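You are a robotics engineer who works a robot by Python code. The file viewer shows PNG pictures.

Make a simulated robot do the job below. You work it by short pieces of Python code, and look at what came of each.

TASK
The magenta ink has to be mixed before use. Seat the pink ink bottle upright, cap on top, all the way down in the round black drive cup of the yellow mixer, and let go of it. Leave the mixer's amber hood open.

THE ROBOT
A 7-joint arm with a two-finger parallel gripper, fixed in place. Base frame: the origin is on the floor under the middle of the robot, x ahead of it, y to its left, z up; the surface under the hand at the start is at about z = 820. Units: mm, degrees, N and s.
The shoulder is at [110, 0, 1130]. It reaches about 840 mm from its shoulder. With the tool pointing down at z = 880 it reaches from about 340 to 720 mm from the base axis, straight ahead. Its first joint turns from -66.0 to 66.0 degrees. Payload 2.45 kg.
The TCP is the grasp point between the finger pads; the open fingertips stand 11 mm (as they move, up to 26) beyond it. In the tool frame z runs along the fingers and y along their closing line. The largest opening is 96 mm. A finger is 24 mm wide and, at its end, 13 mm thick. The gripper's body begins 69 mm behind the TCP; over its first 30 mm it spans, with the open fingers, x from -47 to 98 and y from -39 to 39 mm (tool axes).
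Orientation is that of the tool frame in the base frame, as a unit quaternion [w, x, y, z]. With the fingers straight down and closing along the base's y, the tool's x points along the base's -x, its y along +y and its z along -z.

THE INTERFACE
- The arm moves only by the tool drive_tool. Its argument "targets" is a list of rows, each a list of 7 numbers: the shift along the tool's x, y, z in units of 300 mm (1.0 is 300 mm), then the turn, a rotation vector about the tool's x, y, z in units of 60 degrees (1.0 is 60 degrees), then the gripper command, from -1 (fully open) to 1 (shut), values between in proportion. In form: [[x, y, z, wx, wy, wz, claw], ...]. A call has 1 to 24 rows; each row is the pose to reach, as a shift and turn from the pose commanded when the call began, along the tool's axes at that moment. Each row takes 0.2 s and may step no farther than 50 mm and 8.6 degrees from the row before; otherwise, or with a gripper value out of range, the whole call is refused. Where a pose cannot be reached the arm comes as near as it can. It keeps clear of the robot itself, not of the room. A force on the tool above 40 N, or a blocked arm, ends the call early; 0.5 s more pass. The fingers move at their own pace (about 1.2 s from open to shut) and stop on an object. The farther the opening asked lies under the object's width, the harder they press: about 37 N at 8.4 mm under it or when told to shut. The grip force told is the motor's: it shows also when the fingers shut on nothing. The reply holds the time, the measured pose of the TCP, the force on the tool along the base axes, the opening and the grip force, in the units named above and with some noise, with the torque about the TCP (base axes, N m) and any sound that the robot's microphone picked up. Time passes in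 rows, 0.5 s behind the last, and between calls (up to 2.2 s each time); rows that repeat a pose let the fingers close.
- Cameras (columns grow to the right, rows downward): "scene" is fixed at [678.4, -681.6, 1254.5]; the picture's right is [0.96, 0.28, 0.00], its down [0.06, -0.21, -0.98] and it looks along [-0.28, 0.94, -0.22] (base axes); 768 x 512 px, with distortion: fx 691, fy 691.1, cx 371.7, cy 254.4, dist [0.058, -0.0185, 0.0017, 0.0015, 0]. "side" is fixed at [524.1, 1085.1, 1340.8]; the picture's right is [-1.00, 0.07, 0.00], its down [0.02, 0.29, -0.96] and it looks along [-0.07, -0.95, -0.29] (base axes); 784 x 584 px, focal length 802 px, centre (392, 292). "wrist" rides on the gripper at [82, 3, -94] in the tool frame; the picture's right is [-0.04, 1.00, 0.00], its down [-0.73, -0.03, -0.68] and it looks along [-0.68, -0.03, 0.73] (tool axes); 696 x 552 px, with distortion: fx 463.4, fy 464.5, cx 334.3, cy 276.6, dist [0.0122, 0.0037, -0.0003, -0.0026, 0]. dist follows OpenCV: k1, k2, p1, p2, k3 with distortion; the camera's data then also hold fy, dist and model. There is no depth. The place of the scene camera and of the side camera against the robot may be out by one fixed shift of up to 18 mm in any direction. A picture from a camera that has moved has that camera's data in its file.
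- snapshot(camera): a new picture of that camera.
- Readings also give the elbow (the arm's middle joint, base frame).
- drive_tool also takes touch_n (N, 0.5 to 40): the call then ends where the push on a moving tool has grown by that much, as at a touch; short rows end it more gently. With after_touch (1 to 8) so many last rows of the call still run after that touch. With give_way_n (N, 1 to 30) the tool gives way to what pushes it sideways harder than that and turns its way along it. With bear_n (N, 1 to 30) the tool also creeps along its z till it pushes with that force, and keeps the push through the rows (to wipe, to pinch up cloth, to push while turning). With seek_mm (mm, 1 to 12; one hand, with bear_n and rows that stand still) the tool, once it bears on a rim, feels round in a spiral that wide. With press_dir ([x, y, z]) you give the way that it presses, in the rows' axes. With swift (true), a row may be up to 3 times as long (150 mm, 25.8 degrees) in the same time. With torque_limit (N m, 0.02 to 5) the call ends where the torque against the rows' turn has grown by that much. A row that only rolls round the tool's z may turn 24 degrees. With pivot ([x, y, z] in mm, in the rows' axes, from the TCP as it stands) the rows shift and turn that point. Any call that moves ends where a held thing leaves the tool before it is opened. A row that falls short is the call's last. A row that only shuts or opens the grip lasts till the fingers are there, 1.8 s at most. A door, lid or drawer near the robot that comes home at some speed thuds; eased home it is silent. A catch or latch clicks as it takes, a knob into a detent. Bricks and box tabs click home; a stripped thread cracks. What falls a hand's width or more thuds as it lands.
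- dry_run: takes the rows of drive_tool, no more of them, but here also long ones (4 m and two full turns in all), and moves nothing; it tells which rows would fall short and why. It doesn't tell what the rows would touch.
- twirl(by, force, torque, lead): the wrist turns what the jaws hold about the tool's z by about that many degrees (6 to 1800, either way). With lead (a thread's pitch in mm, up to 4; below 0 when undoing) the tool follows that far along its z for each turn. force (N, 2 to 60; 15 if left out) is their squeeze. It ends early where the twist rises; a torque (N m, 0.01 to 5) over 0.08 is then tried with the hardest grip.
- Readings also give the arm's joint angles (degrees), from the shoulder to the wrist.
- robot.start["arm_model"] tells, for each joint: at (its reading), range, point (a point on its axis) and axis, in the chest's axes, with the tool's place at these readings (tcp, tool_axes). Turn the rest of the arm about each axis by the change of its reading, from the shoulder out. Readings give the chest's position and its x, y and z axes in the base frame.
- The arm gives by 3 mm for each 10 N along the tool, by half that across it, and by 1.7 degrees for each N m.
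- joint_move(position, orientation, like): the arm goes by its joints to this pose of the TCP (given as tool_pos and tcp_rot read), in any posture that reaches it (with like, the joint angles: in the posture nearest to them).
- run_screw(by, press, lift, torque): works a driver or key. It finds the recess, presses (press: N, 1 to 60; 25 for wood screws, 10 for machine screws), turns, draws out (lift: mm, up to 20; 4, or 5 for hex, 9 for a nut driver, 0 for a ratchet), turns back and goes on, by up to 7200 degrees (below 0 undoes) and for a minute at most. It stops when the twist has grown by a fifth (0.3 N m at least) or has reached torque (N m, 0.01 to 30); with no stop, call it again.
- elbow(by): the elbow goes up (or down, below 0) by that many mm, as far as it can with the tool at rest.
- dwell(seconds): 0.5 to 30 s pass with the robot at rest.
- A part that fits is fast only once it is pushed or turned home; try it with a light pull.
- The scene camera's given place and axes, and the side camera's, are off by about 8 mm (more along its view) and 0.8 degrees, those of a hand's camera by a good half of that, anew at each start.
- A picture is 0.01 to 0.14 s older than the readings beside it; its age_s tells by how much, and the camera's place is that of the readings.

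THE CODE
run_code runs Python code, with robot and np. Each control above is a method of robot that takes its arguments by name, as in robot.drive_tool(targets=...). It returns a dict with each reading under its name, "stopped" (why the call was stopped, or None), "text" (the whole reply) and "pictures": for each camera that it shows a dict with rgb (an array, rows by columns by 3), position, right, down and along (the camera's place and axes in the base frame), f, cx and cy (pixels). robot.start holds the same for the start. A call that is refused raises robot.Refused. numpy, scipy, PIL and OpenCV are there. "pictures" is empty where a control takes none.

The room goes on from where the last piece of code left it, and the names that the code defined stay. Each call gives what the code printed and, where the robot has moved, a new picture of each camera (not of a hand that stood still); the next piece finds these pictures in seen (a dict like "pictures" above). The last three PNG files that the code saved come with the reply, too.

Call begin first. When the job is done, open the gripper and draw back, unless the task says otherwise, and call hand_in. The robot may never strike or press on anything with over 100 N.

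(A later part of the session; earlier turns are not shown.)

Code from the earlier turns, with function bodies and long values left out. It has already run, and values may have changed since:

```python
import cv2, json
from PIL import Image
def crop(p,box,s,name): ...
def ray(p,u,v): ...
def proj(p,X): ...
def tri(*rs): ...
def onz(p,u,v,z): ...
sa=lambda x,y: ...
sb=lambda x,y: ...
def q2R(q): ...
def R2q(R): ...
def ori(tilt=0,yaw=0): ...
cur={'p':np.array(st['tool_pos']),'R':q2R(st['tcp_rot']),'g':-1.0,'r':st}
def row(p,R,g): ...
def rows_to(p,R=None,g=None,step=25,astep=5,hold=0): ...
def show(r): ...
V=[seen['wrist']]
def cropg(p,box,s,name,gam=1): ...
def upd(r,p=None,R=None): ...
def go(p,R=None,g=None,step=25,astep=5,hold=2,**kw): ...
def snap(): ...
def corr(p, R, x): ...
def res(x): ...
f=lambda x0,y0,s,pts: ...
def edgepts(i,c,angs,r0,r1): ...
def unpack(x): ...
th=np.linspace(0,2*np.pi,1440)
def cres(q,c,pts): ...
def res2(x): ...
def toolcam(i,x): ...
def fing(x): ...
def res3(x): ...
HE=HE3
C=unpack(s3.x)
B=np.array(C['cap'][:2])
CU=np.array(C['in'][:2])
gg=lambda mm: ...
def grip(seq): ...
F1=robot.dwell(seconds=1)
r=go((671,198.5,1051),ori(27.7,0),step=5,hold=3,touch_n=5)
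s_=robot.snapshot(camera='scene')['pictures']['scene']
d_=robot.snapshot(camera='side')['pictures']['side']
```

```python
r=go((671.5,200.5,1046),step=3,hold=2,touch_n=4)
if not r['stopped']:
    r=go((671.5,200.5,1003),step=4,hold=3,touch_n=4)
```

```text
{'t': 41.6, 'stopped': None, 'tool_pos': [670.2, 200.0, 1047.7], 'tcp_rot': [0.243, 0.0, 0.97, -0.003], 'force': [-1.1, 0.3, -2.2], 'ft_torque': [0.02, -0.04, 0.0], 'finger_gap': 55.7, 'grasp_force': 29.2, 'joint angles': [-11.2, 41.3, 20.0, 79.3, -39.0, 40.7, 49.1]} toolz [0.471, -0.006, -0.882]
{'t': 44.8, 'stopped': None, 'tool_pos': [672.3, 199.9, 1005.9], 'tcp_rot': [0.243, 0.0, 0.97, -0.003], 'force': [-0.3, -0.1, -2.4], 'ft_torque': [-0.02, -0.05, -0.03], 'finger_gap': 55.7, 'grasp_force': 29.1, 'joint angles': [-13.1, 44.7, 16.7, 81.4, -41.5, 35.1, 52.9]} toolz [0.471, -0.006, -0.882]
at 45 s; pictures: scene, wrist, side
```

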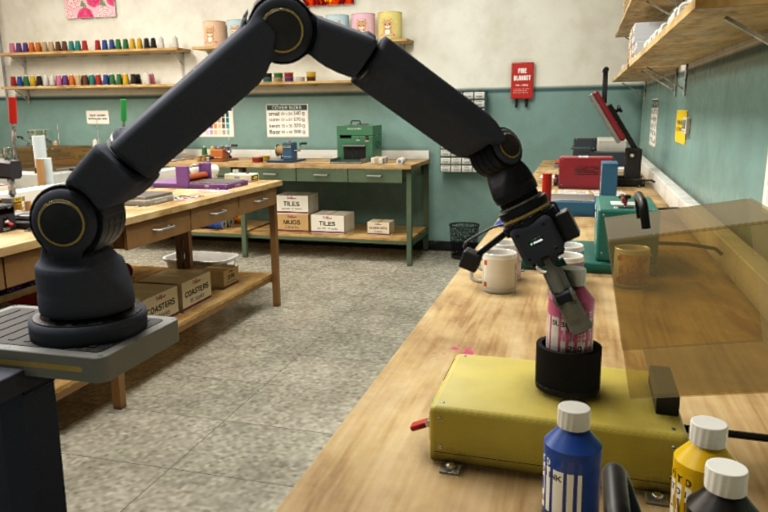

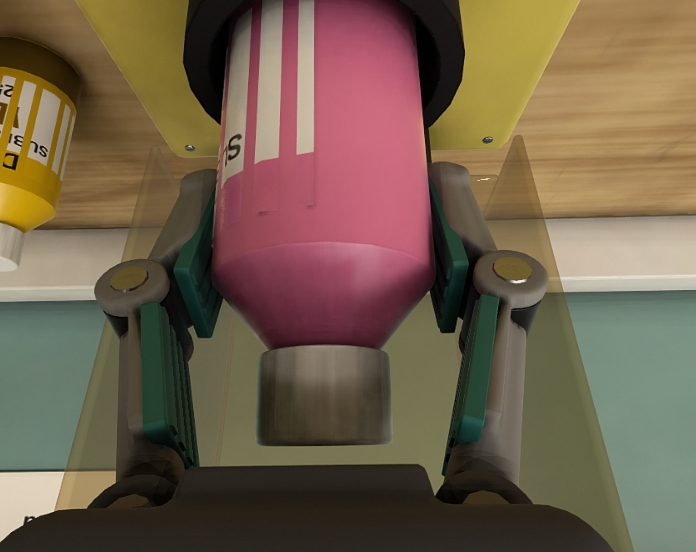

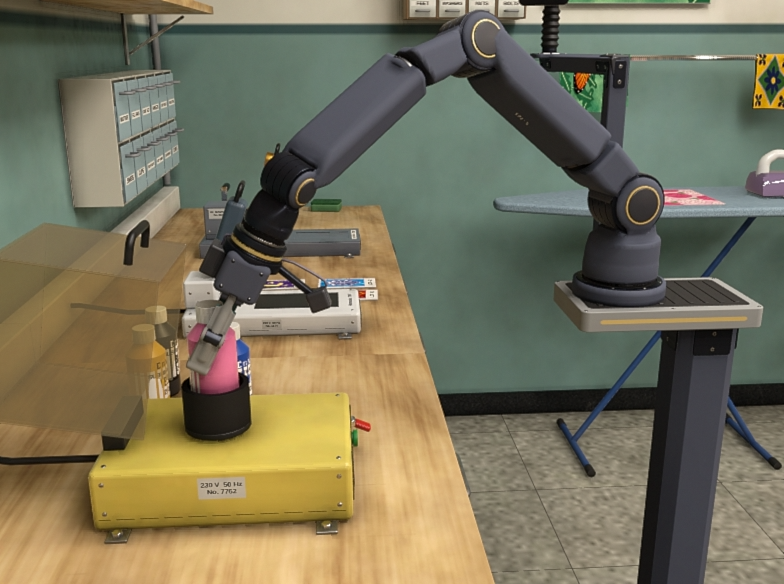

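```python
r=go((671.3,200.3,984),step=1,hold=2,touch_n=4)
d=robot.dwell(seconds=1); show(d)
s_=robot.snapshot(camera='scene')['pictures']['scene']; d_=robot.snapshot(camera='side')['pictures']['side']
cropg(s_,(500,260,640,410),6,'a.png',.7); cropg(d_,(150,300,290,450),6,'b.png',.7)
```

```text
{'t': 48.2, 'stopped': "stopped in row 15: the force on the tool changed by as much as was asked; the commanded pose now lies on the row's line, as far along as the tool got", 'tool_pos': [671.4, 199.0, 995.0], 'tcp_rot': [0.243, 0.0, 0.97, -0.003], 'force': [0.0, -0.4, -2.5], 'ft_torque': [-0.01, 0.01, 0.0], 'finger_gap': 55.7, 'grasp_force': 29.0, 'joint angles': [-13.5, 45.5, 15.8, 81.9, -42.0, 33.7, 53.7]} toolz [0.471, -0.006, -0.882]
{'t': 49.2, 'stopped': None, 'tool_pos': [671.6, 199.0, 995.0], 'tcp_rot': [0.243, 0.0, 0.97, -0.003], 'force': [0.5, -1.1, -2.7], 'ft_torque': [-0.03, -0.01, -0.05], 'finger_gap': 55.7, 'grasp_force': 28.8, 'joint angles': [-13.6, 45.5, 15.8, 81.9, -42.0, 33.7, 53.8]} toolz [0.471, -0.006, -0.882]
at 49 s; pictures: scene, wrist, side, a.png, b.png
```

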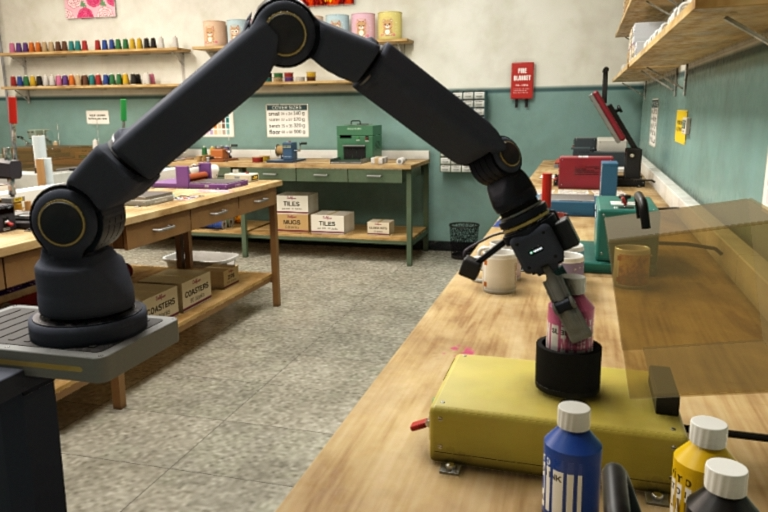

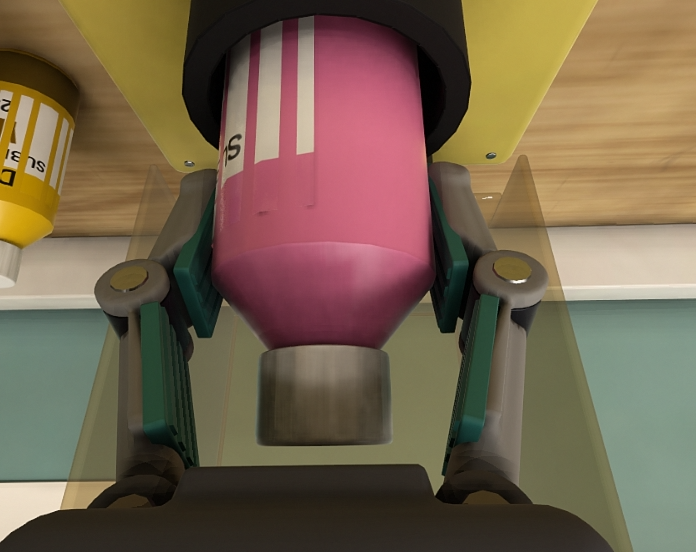

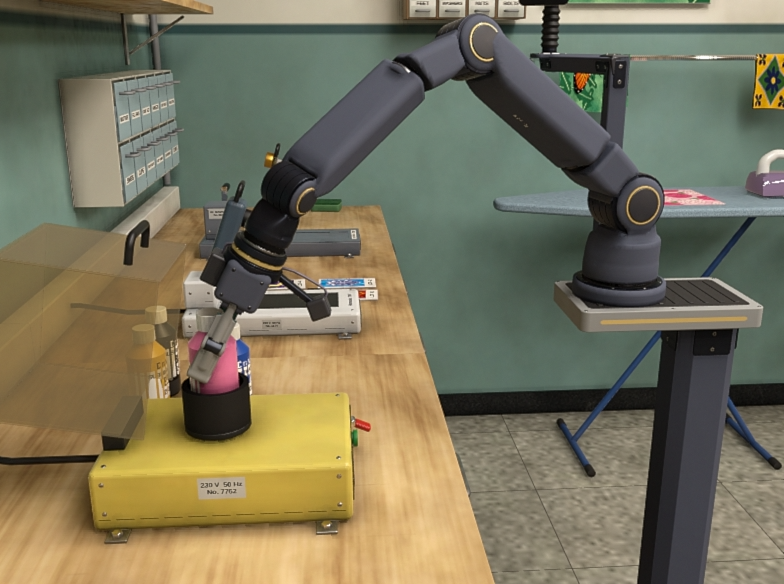

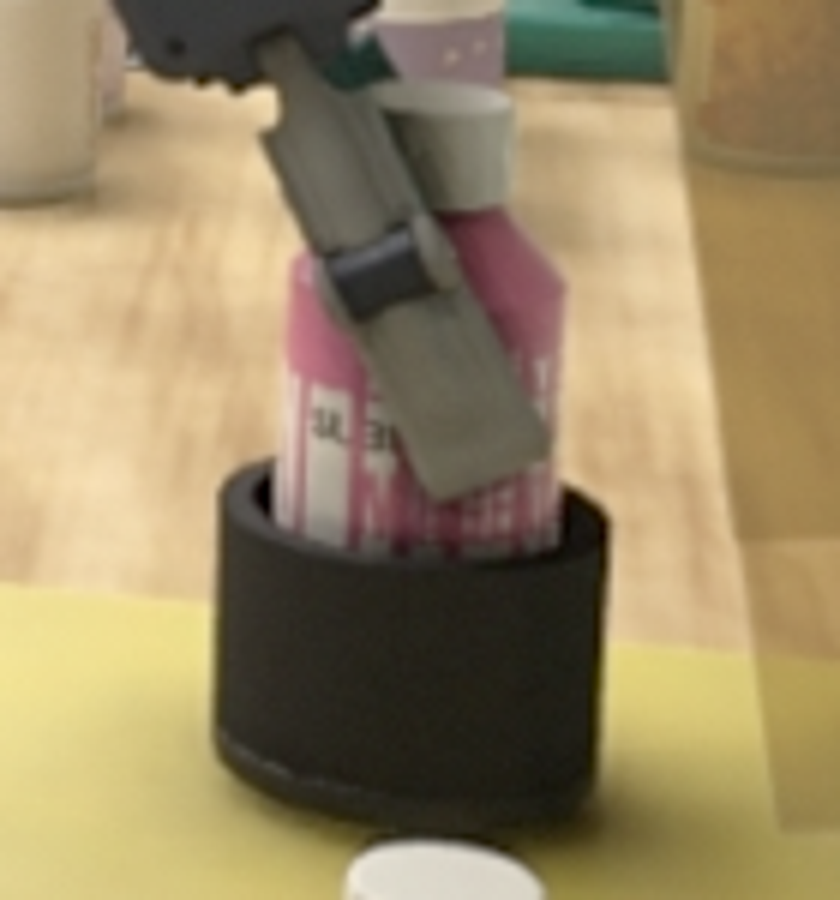

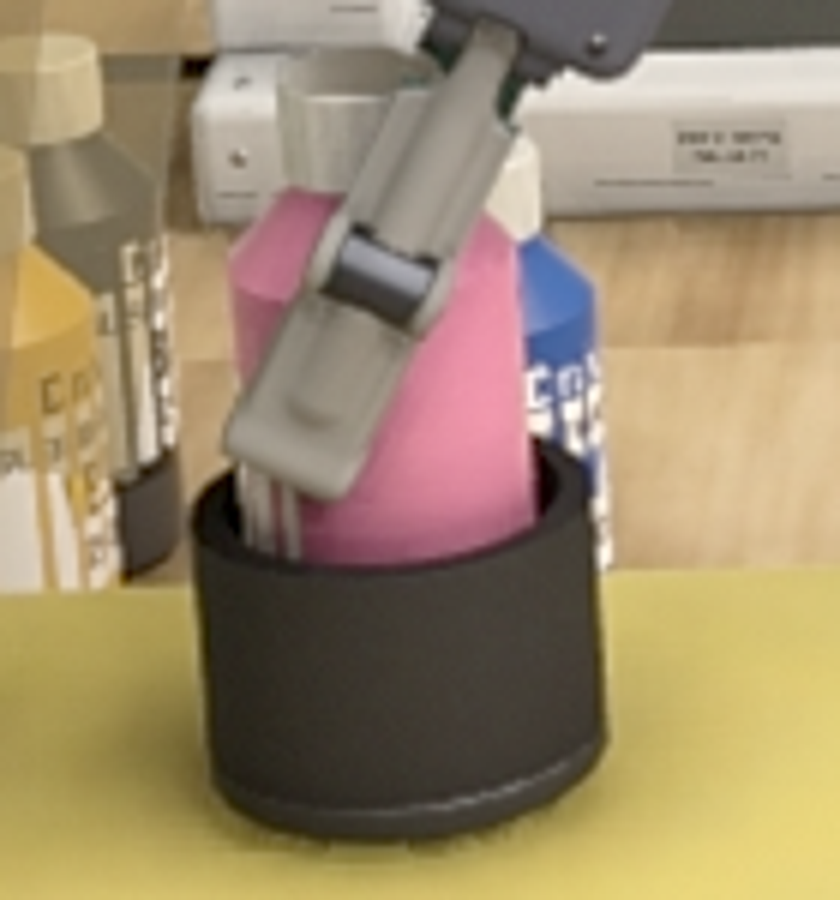

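```python
for dz in [1.5,1.2,1.2,1.2]:
    r=go(cur['p']+[0,0,-dz],step=0.6,hold=4)
    if r['force'][2]>1: break
```

```text
{'t': 50.7, 'stopped': None, 'tool_pos': [671.7, 198.8, 994.9], 'tcp_rot': [0.245, 0.0, 0.969, -0.002], 'force': [-0.6, -1.2, 2.3], 'ft_torque': [0.0, -0.02, 0.01], 'finger_gap': 55.7, 'grasp_force': 29.2, 'joint angles': [-13.6, 45.5, 15.7, 82.0, -42.1, 33.4, 53.8]} toolz [0.475, -0.004, -0.88]
at 51 s; pictures: scene, wrist, side
```

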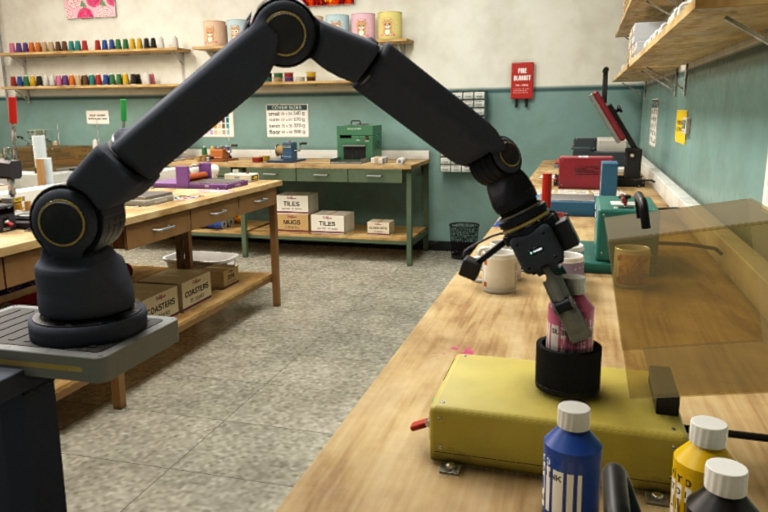

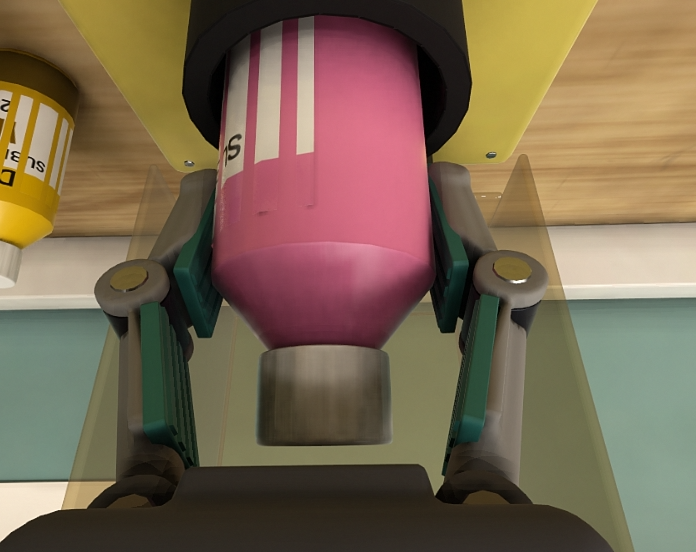

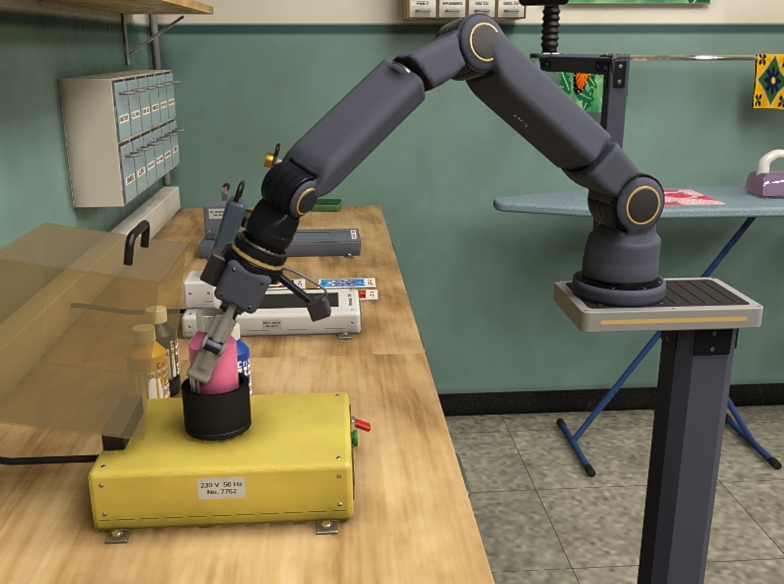

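```python
r=grip([53,57,61,66,72,80,88,96,96,96,96])
assert r['finger_gap']>90
tz=cur['R'].apply([0,0,1])
r=go(cur['p']-tz*110,step=6,hold=2,touch_n=5); w=snap()
```

```text
{'t': 55.3, 'stopped': None, 'tool_pos': [671.7, 199.2, 995.3], 'tcp_rot': [0.243, 0.0, 0.97, -0.002], 'force': [-0.4, 0.7, 0.8], 'ft_torque': [-0.02, -0.01, -0.01], 'finger_gap': 95.9, 'grasp_force': 0.0, 'joint angles': [-13.5, 45.5, 15.9, 81.9, -41.9, 33.6, 53.6]} toolz [0.471, -0.004, -0.882]
{'t': 60.2, 'stopped': None, 'tool_pos': [621.2, 198.6, 1090.9], 'tcp_rot': [0.243, 0.0, 0.97, -0.002], 'force': [-0.6, 0.8, -0.2], 'ft_torque': [0.01, -0.01, 0.0], 'finger_gap': 95.9, 'grasp_force': 0.0, 'joint angles': [-11.8, 30.1, 20.1, 89.6, -35.5, 41.3, 50.1]} toolz [0.471, -0.004, -0.882]
at 60 s; pictures: scene, wrist, side, w13.png
```

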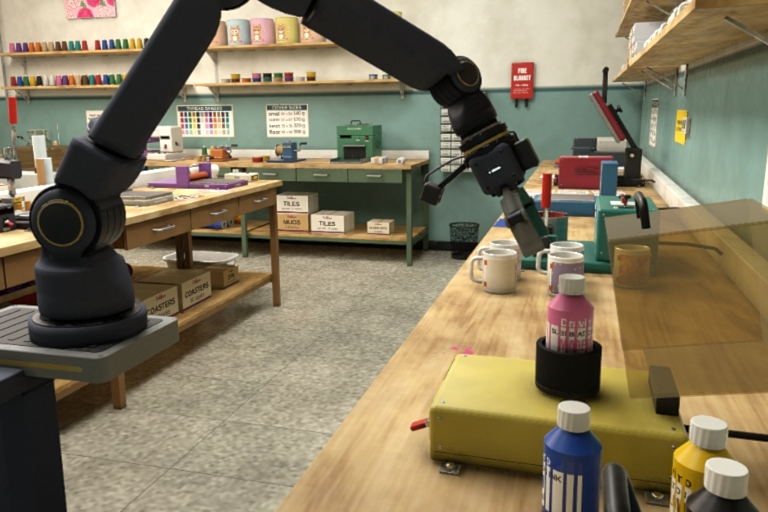

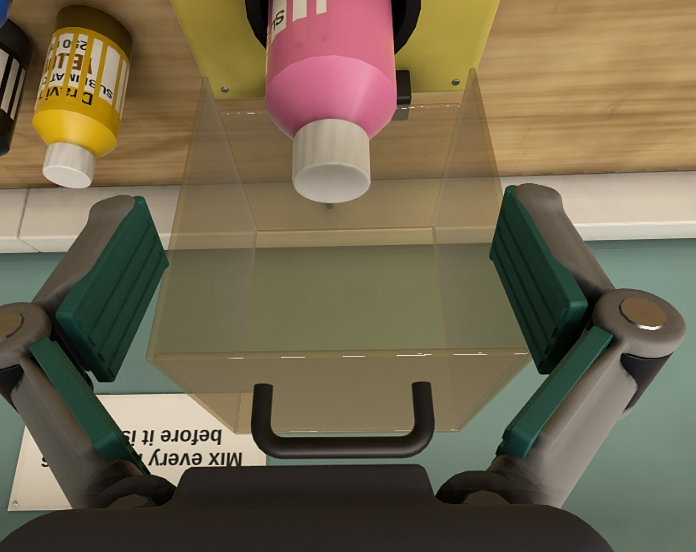

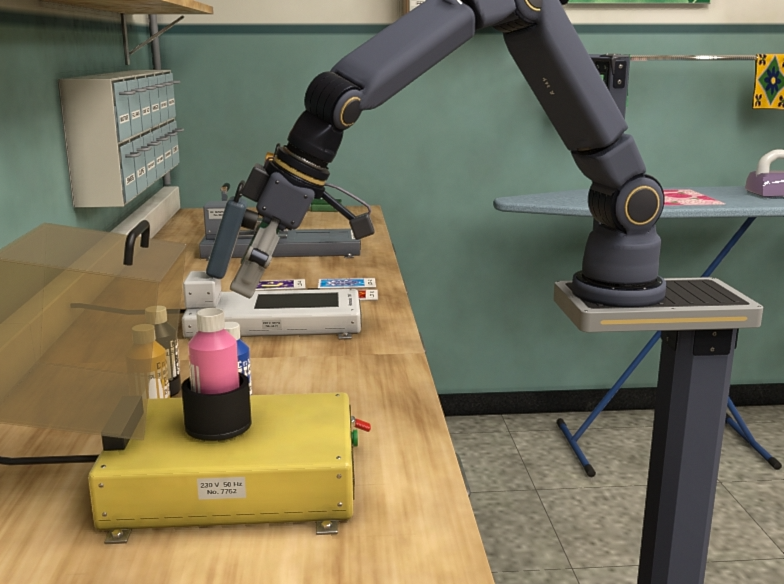

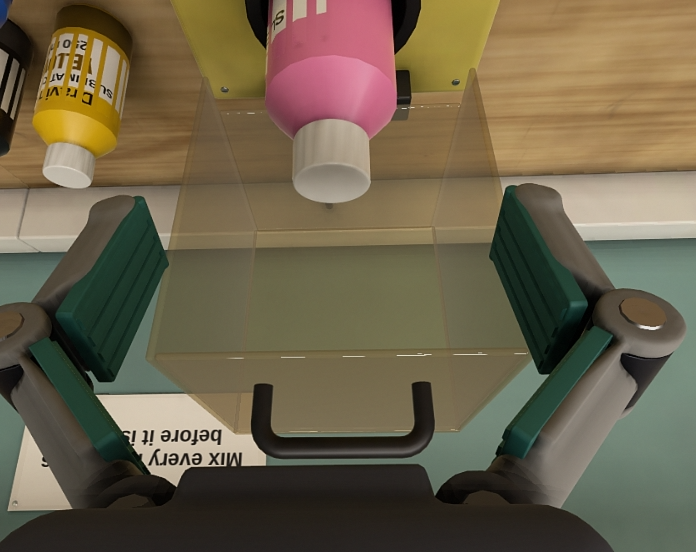

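```python
r=go((500,170,1150),ori(5,0),step=15,astep=3,hold=3); robot.dwell(seconds=2); w=snap()
print('wrist',tri(ray(corr(V[13],None,HE),331.5,183)  ,ray(corr(w,None,HE),*proj(corr(w,None,HE),[672,199,1046.7])[0])))
q=corr(w,None,HE); im=cv2.resize(w['rgb'],None,fx=3,fy=3,interpolation=cv2.INTER_CUBIC)
# expected outlines for a bottle standing on the cup's floor (z 907)
for c in [(672,199,907+138.4,15.3),(672,199,907+101.5,27.5),C['out']]:
    t=th[::30]
    for u,v in proj(q,np.stack([c[0]+c[3]*np.cos(t),c[1]+c[3]*np.sin(t),0*t+c[2]],1)): cv2.circle(im,(int(u*3+1),int(v*3+1)),2,(0,255,0),-1)
Image.fromarray(im).crop((750,550,1500,1350)).save('a.png')
s_=robot.snapshot(camera='scene')['pictures']['scene']; d_=robot.snapshot(camera='side')['pictures']['side']
cropg(s_,(400,190,768,500),3,'b.png'); cropg(d_,(0,210,440,550),2,'c.png')
```

```text
{'t': 62.9, 'stopped': None, 'tool_pos': [499.7, 169.5, 1149.6], 'tcp_rot': [0.041, 0.0, 0.999, 0.004], 'force': [-0.3, -0.5, -0.3], 'ft_torque': [0.02, 0.03, 0.0], 'finger_gap': 95.9, 'grasp_force': 0.1, 'joint angles': [-1.5, 18.2, 29.3, 91.7, -11.6, 68.3, 33.2]} toolz [0.082, 0.008, -0.997]
wrist (array([ 684. ,  199.6, 1037.1]), [np.float64(0.6299782956568697), np.float64(0.6299782956570156)])
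at 65 s; pictures: scene, wrist, side, a.png, b.png, c.png
```

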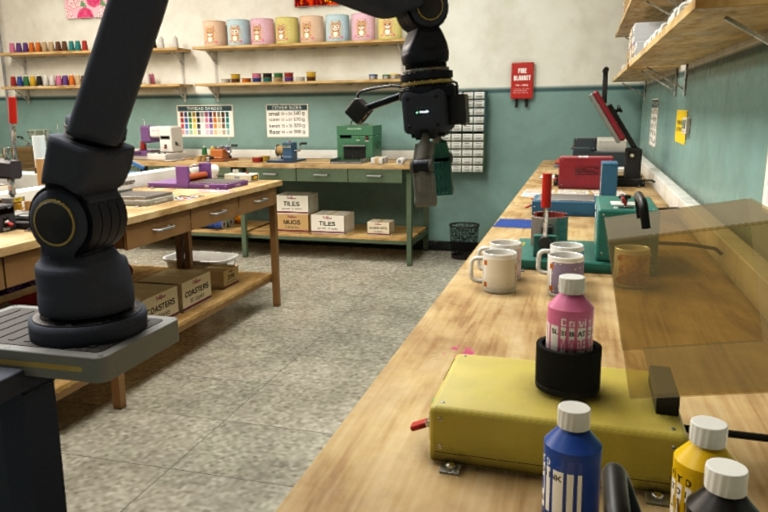

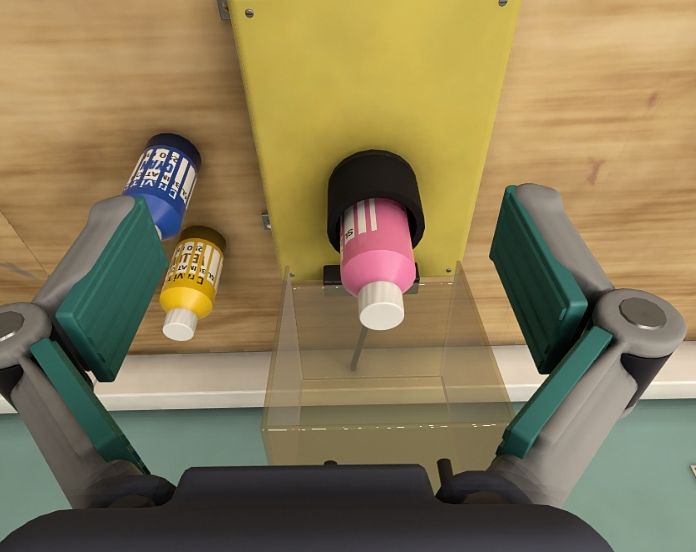

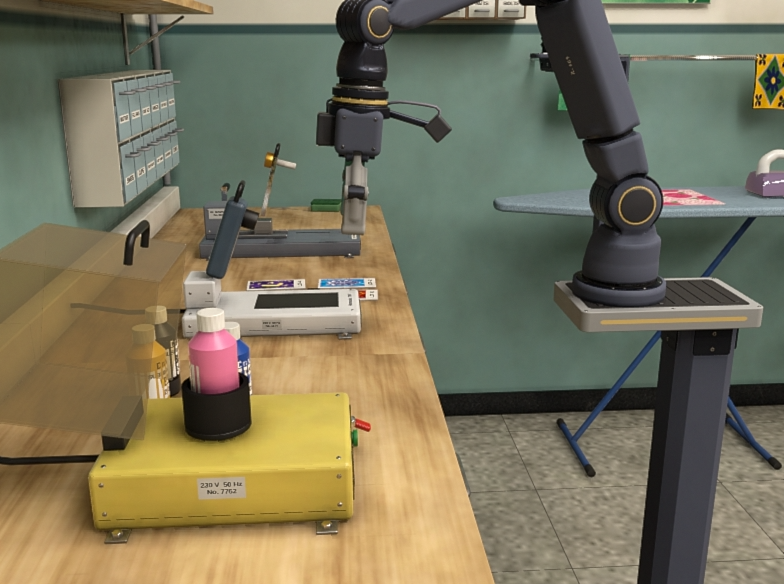

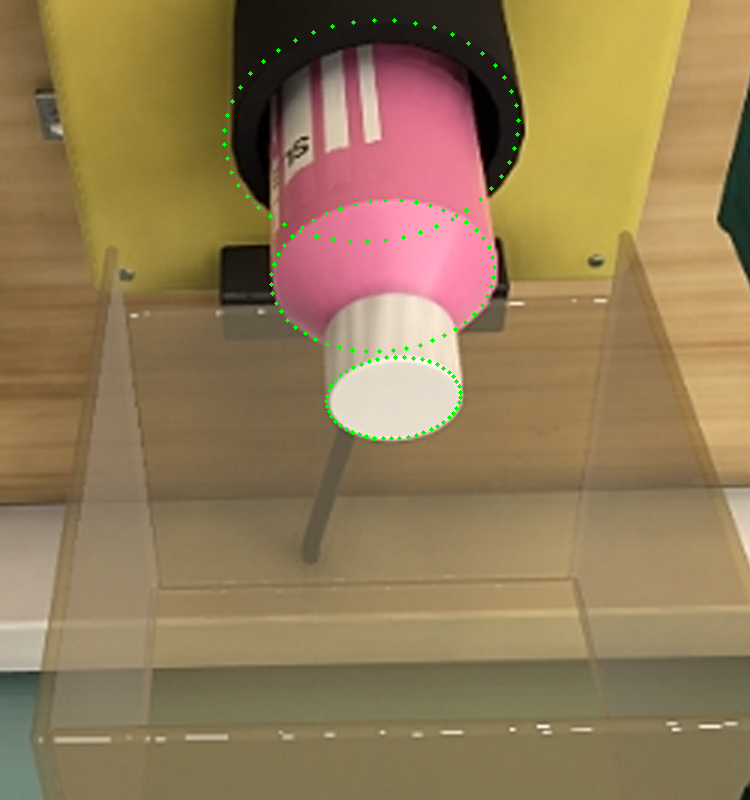

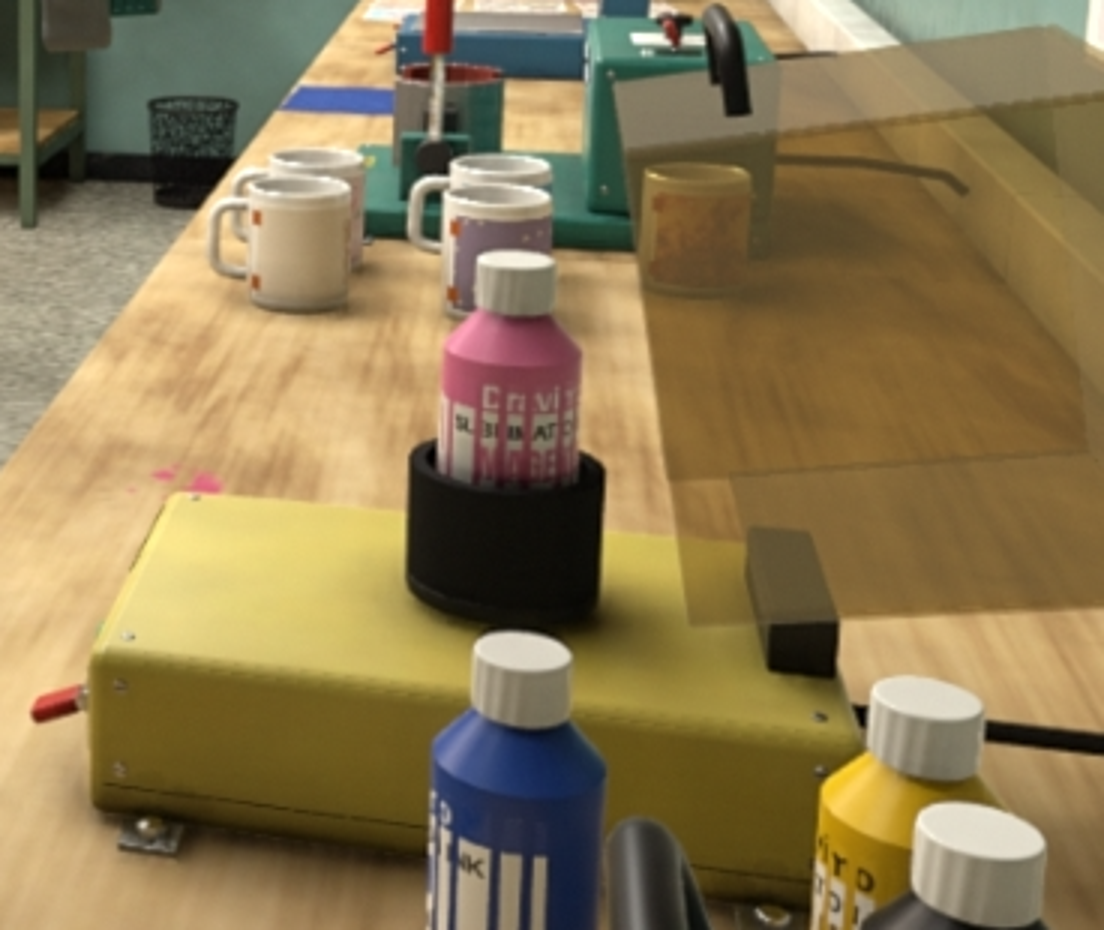

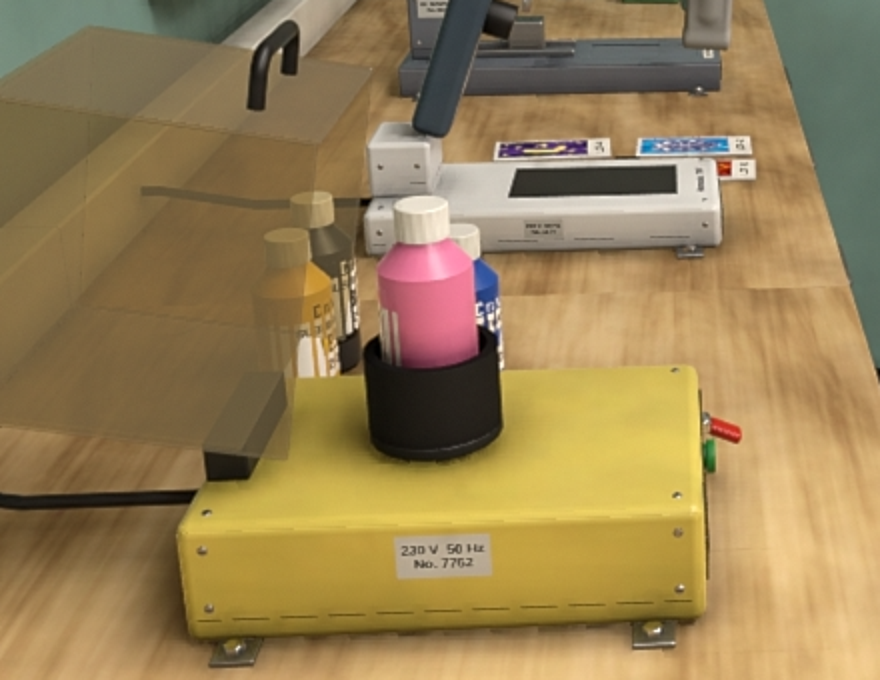

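Request:
hand_in()

```text
Handed in.
```

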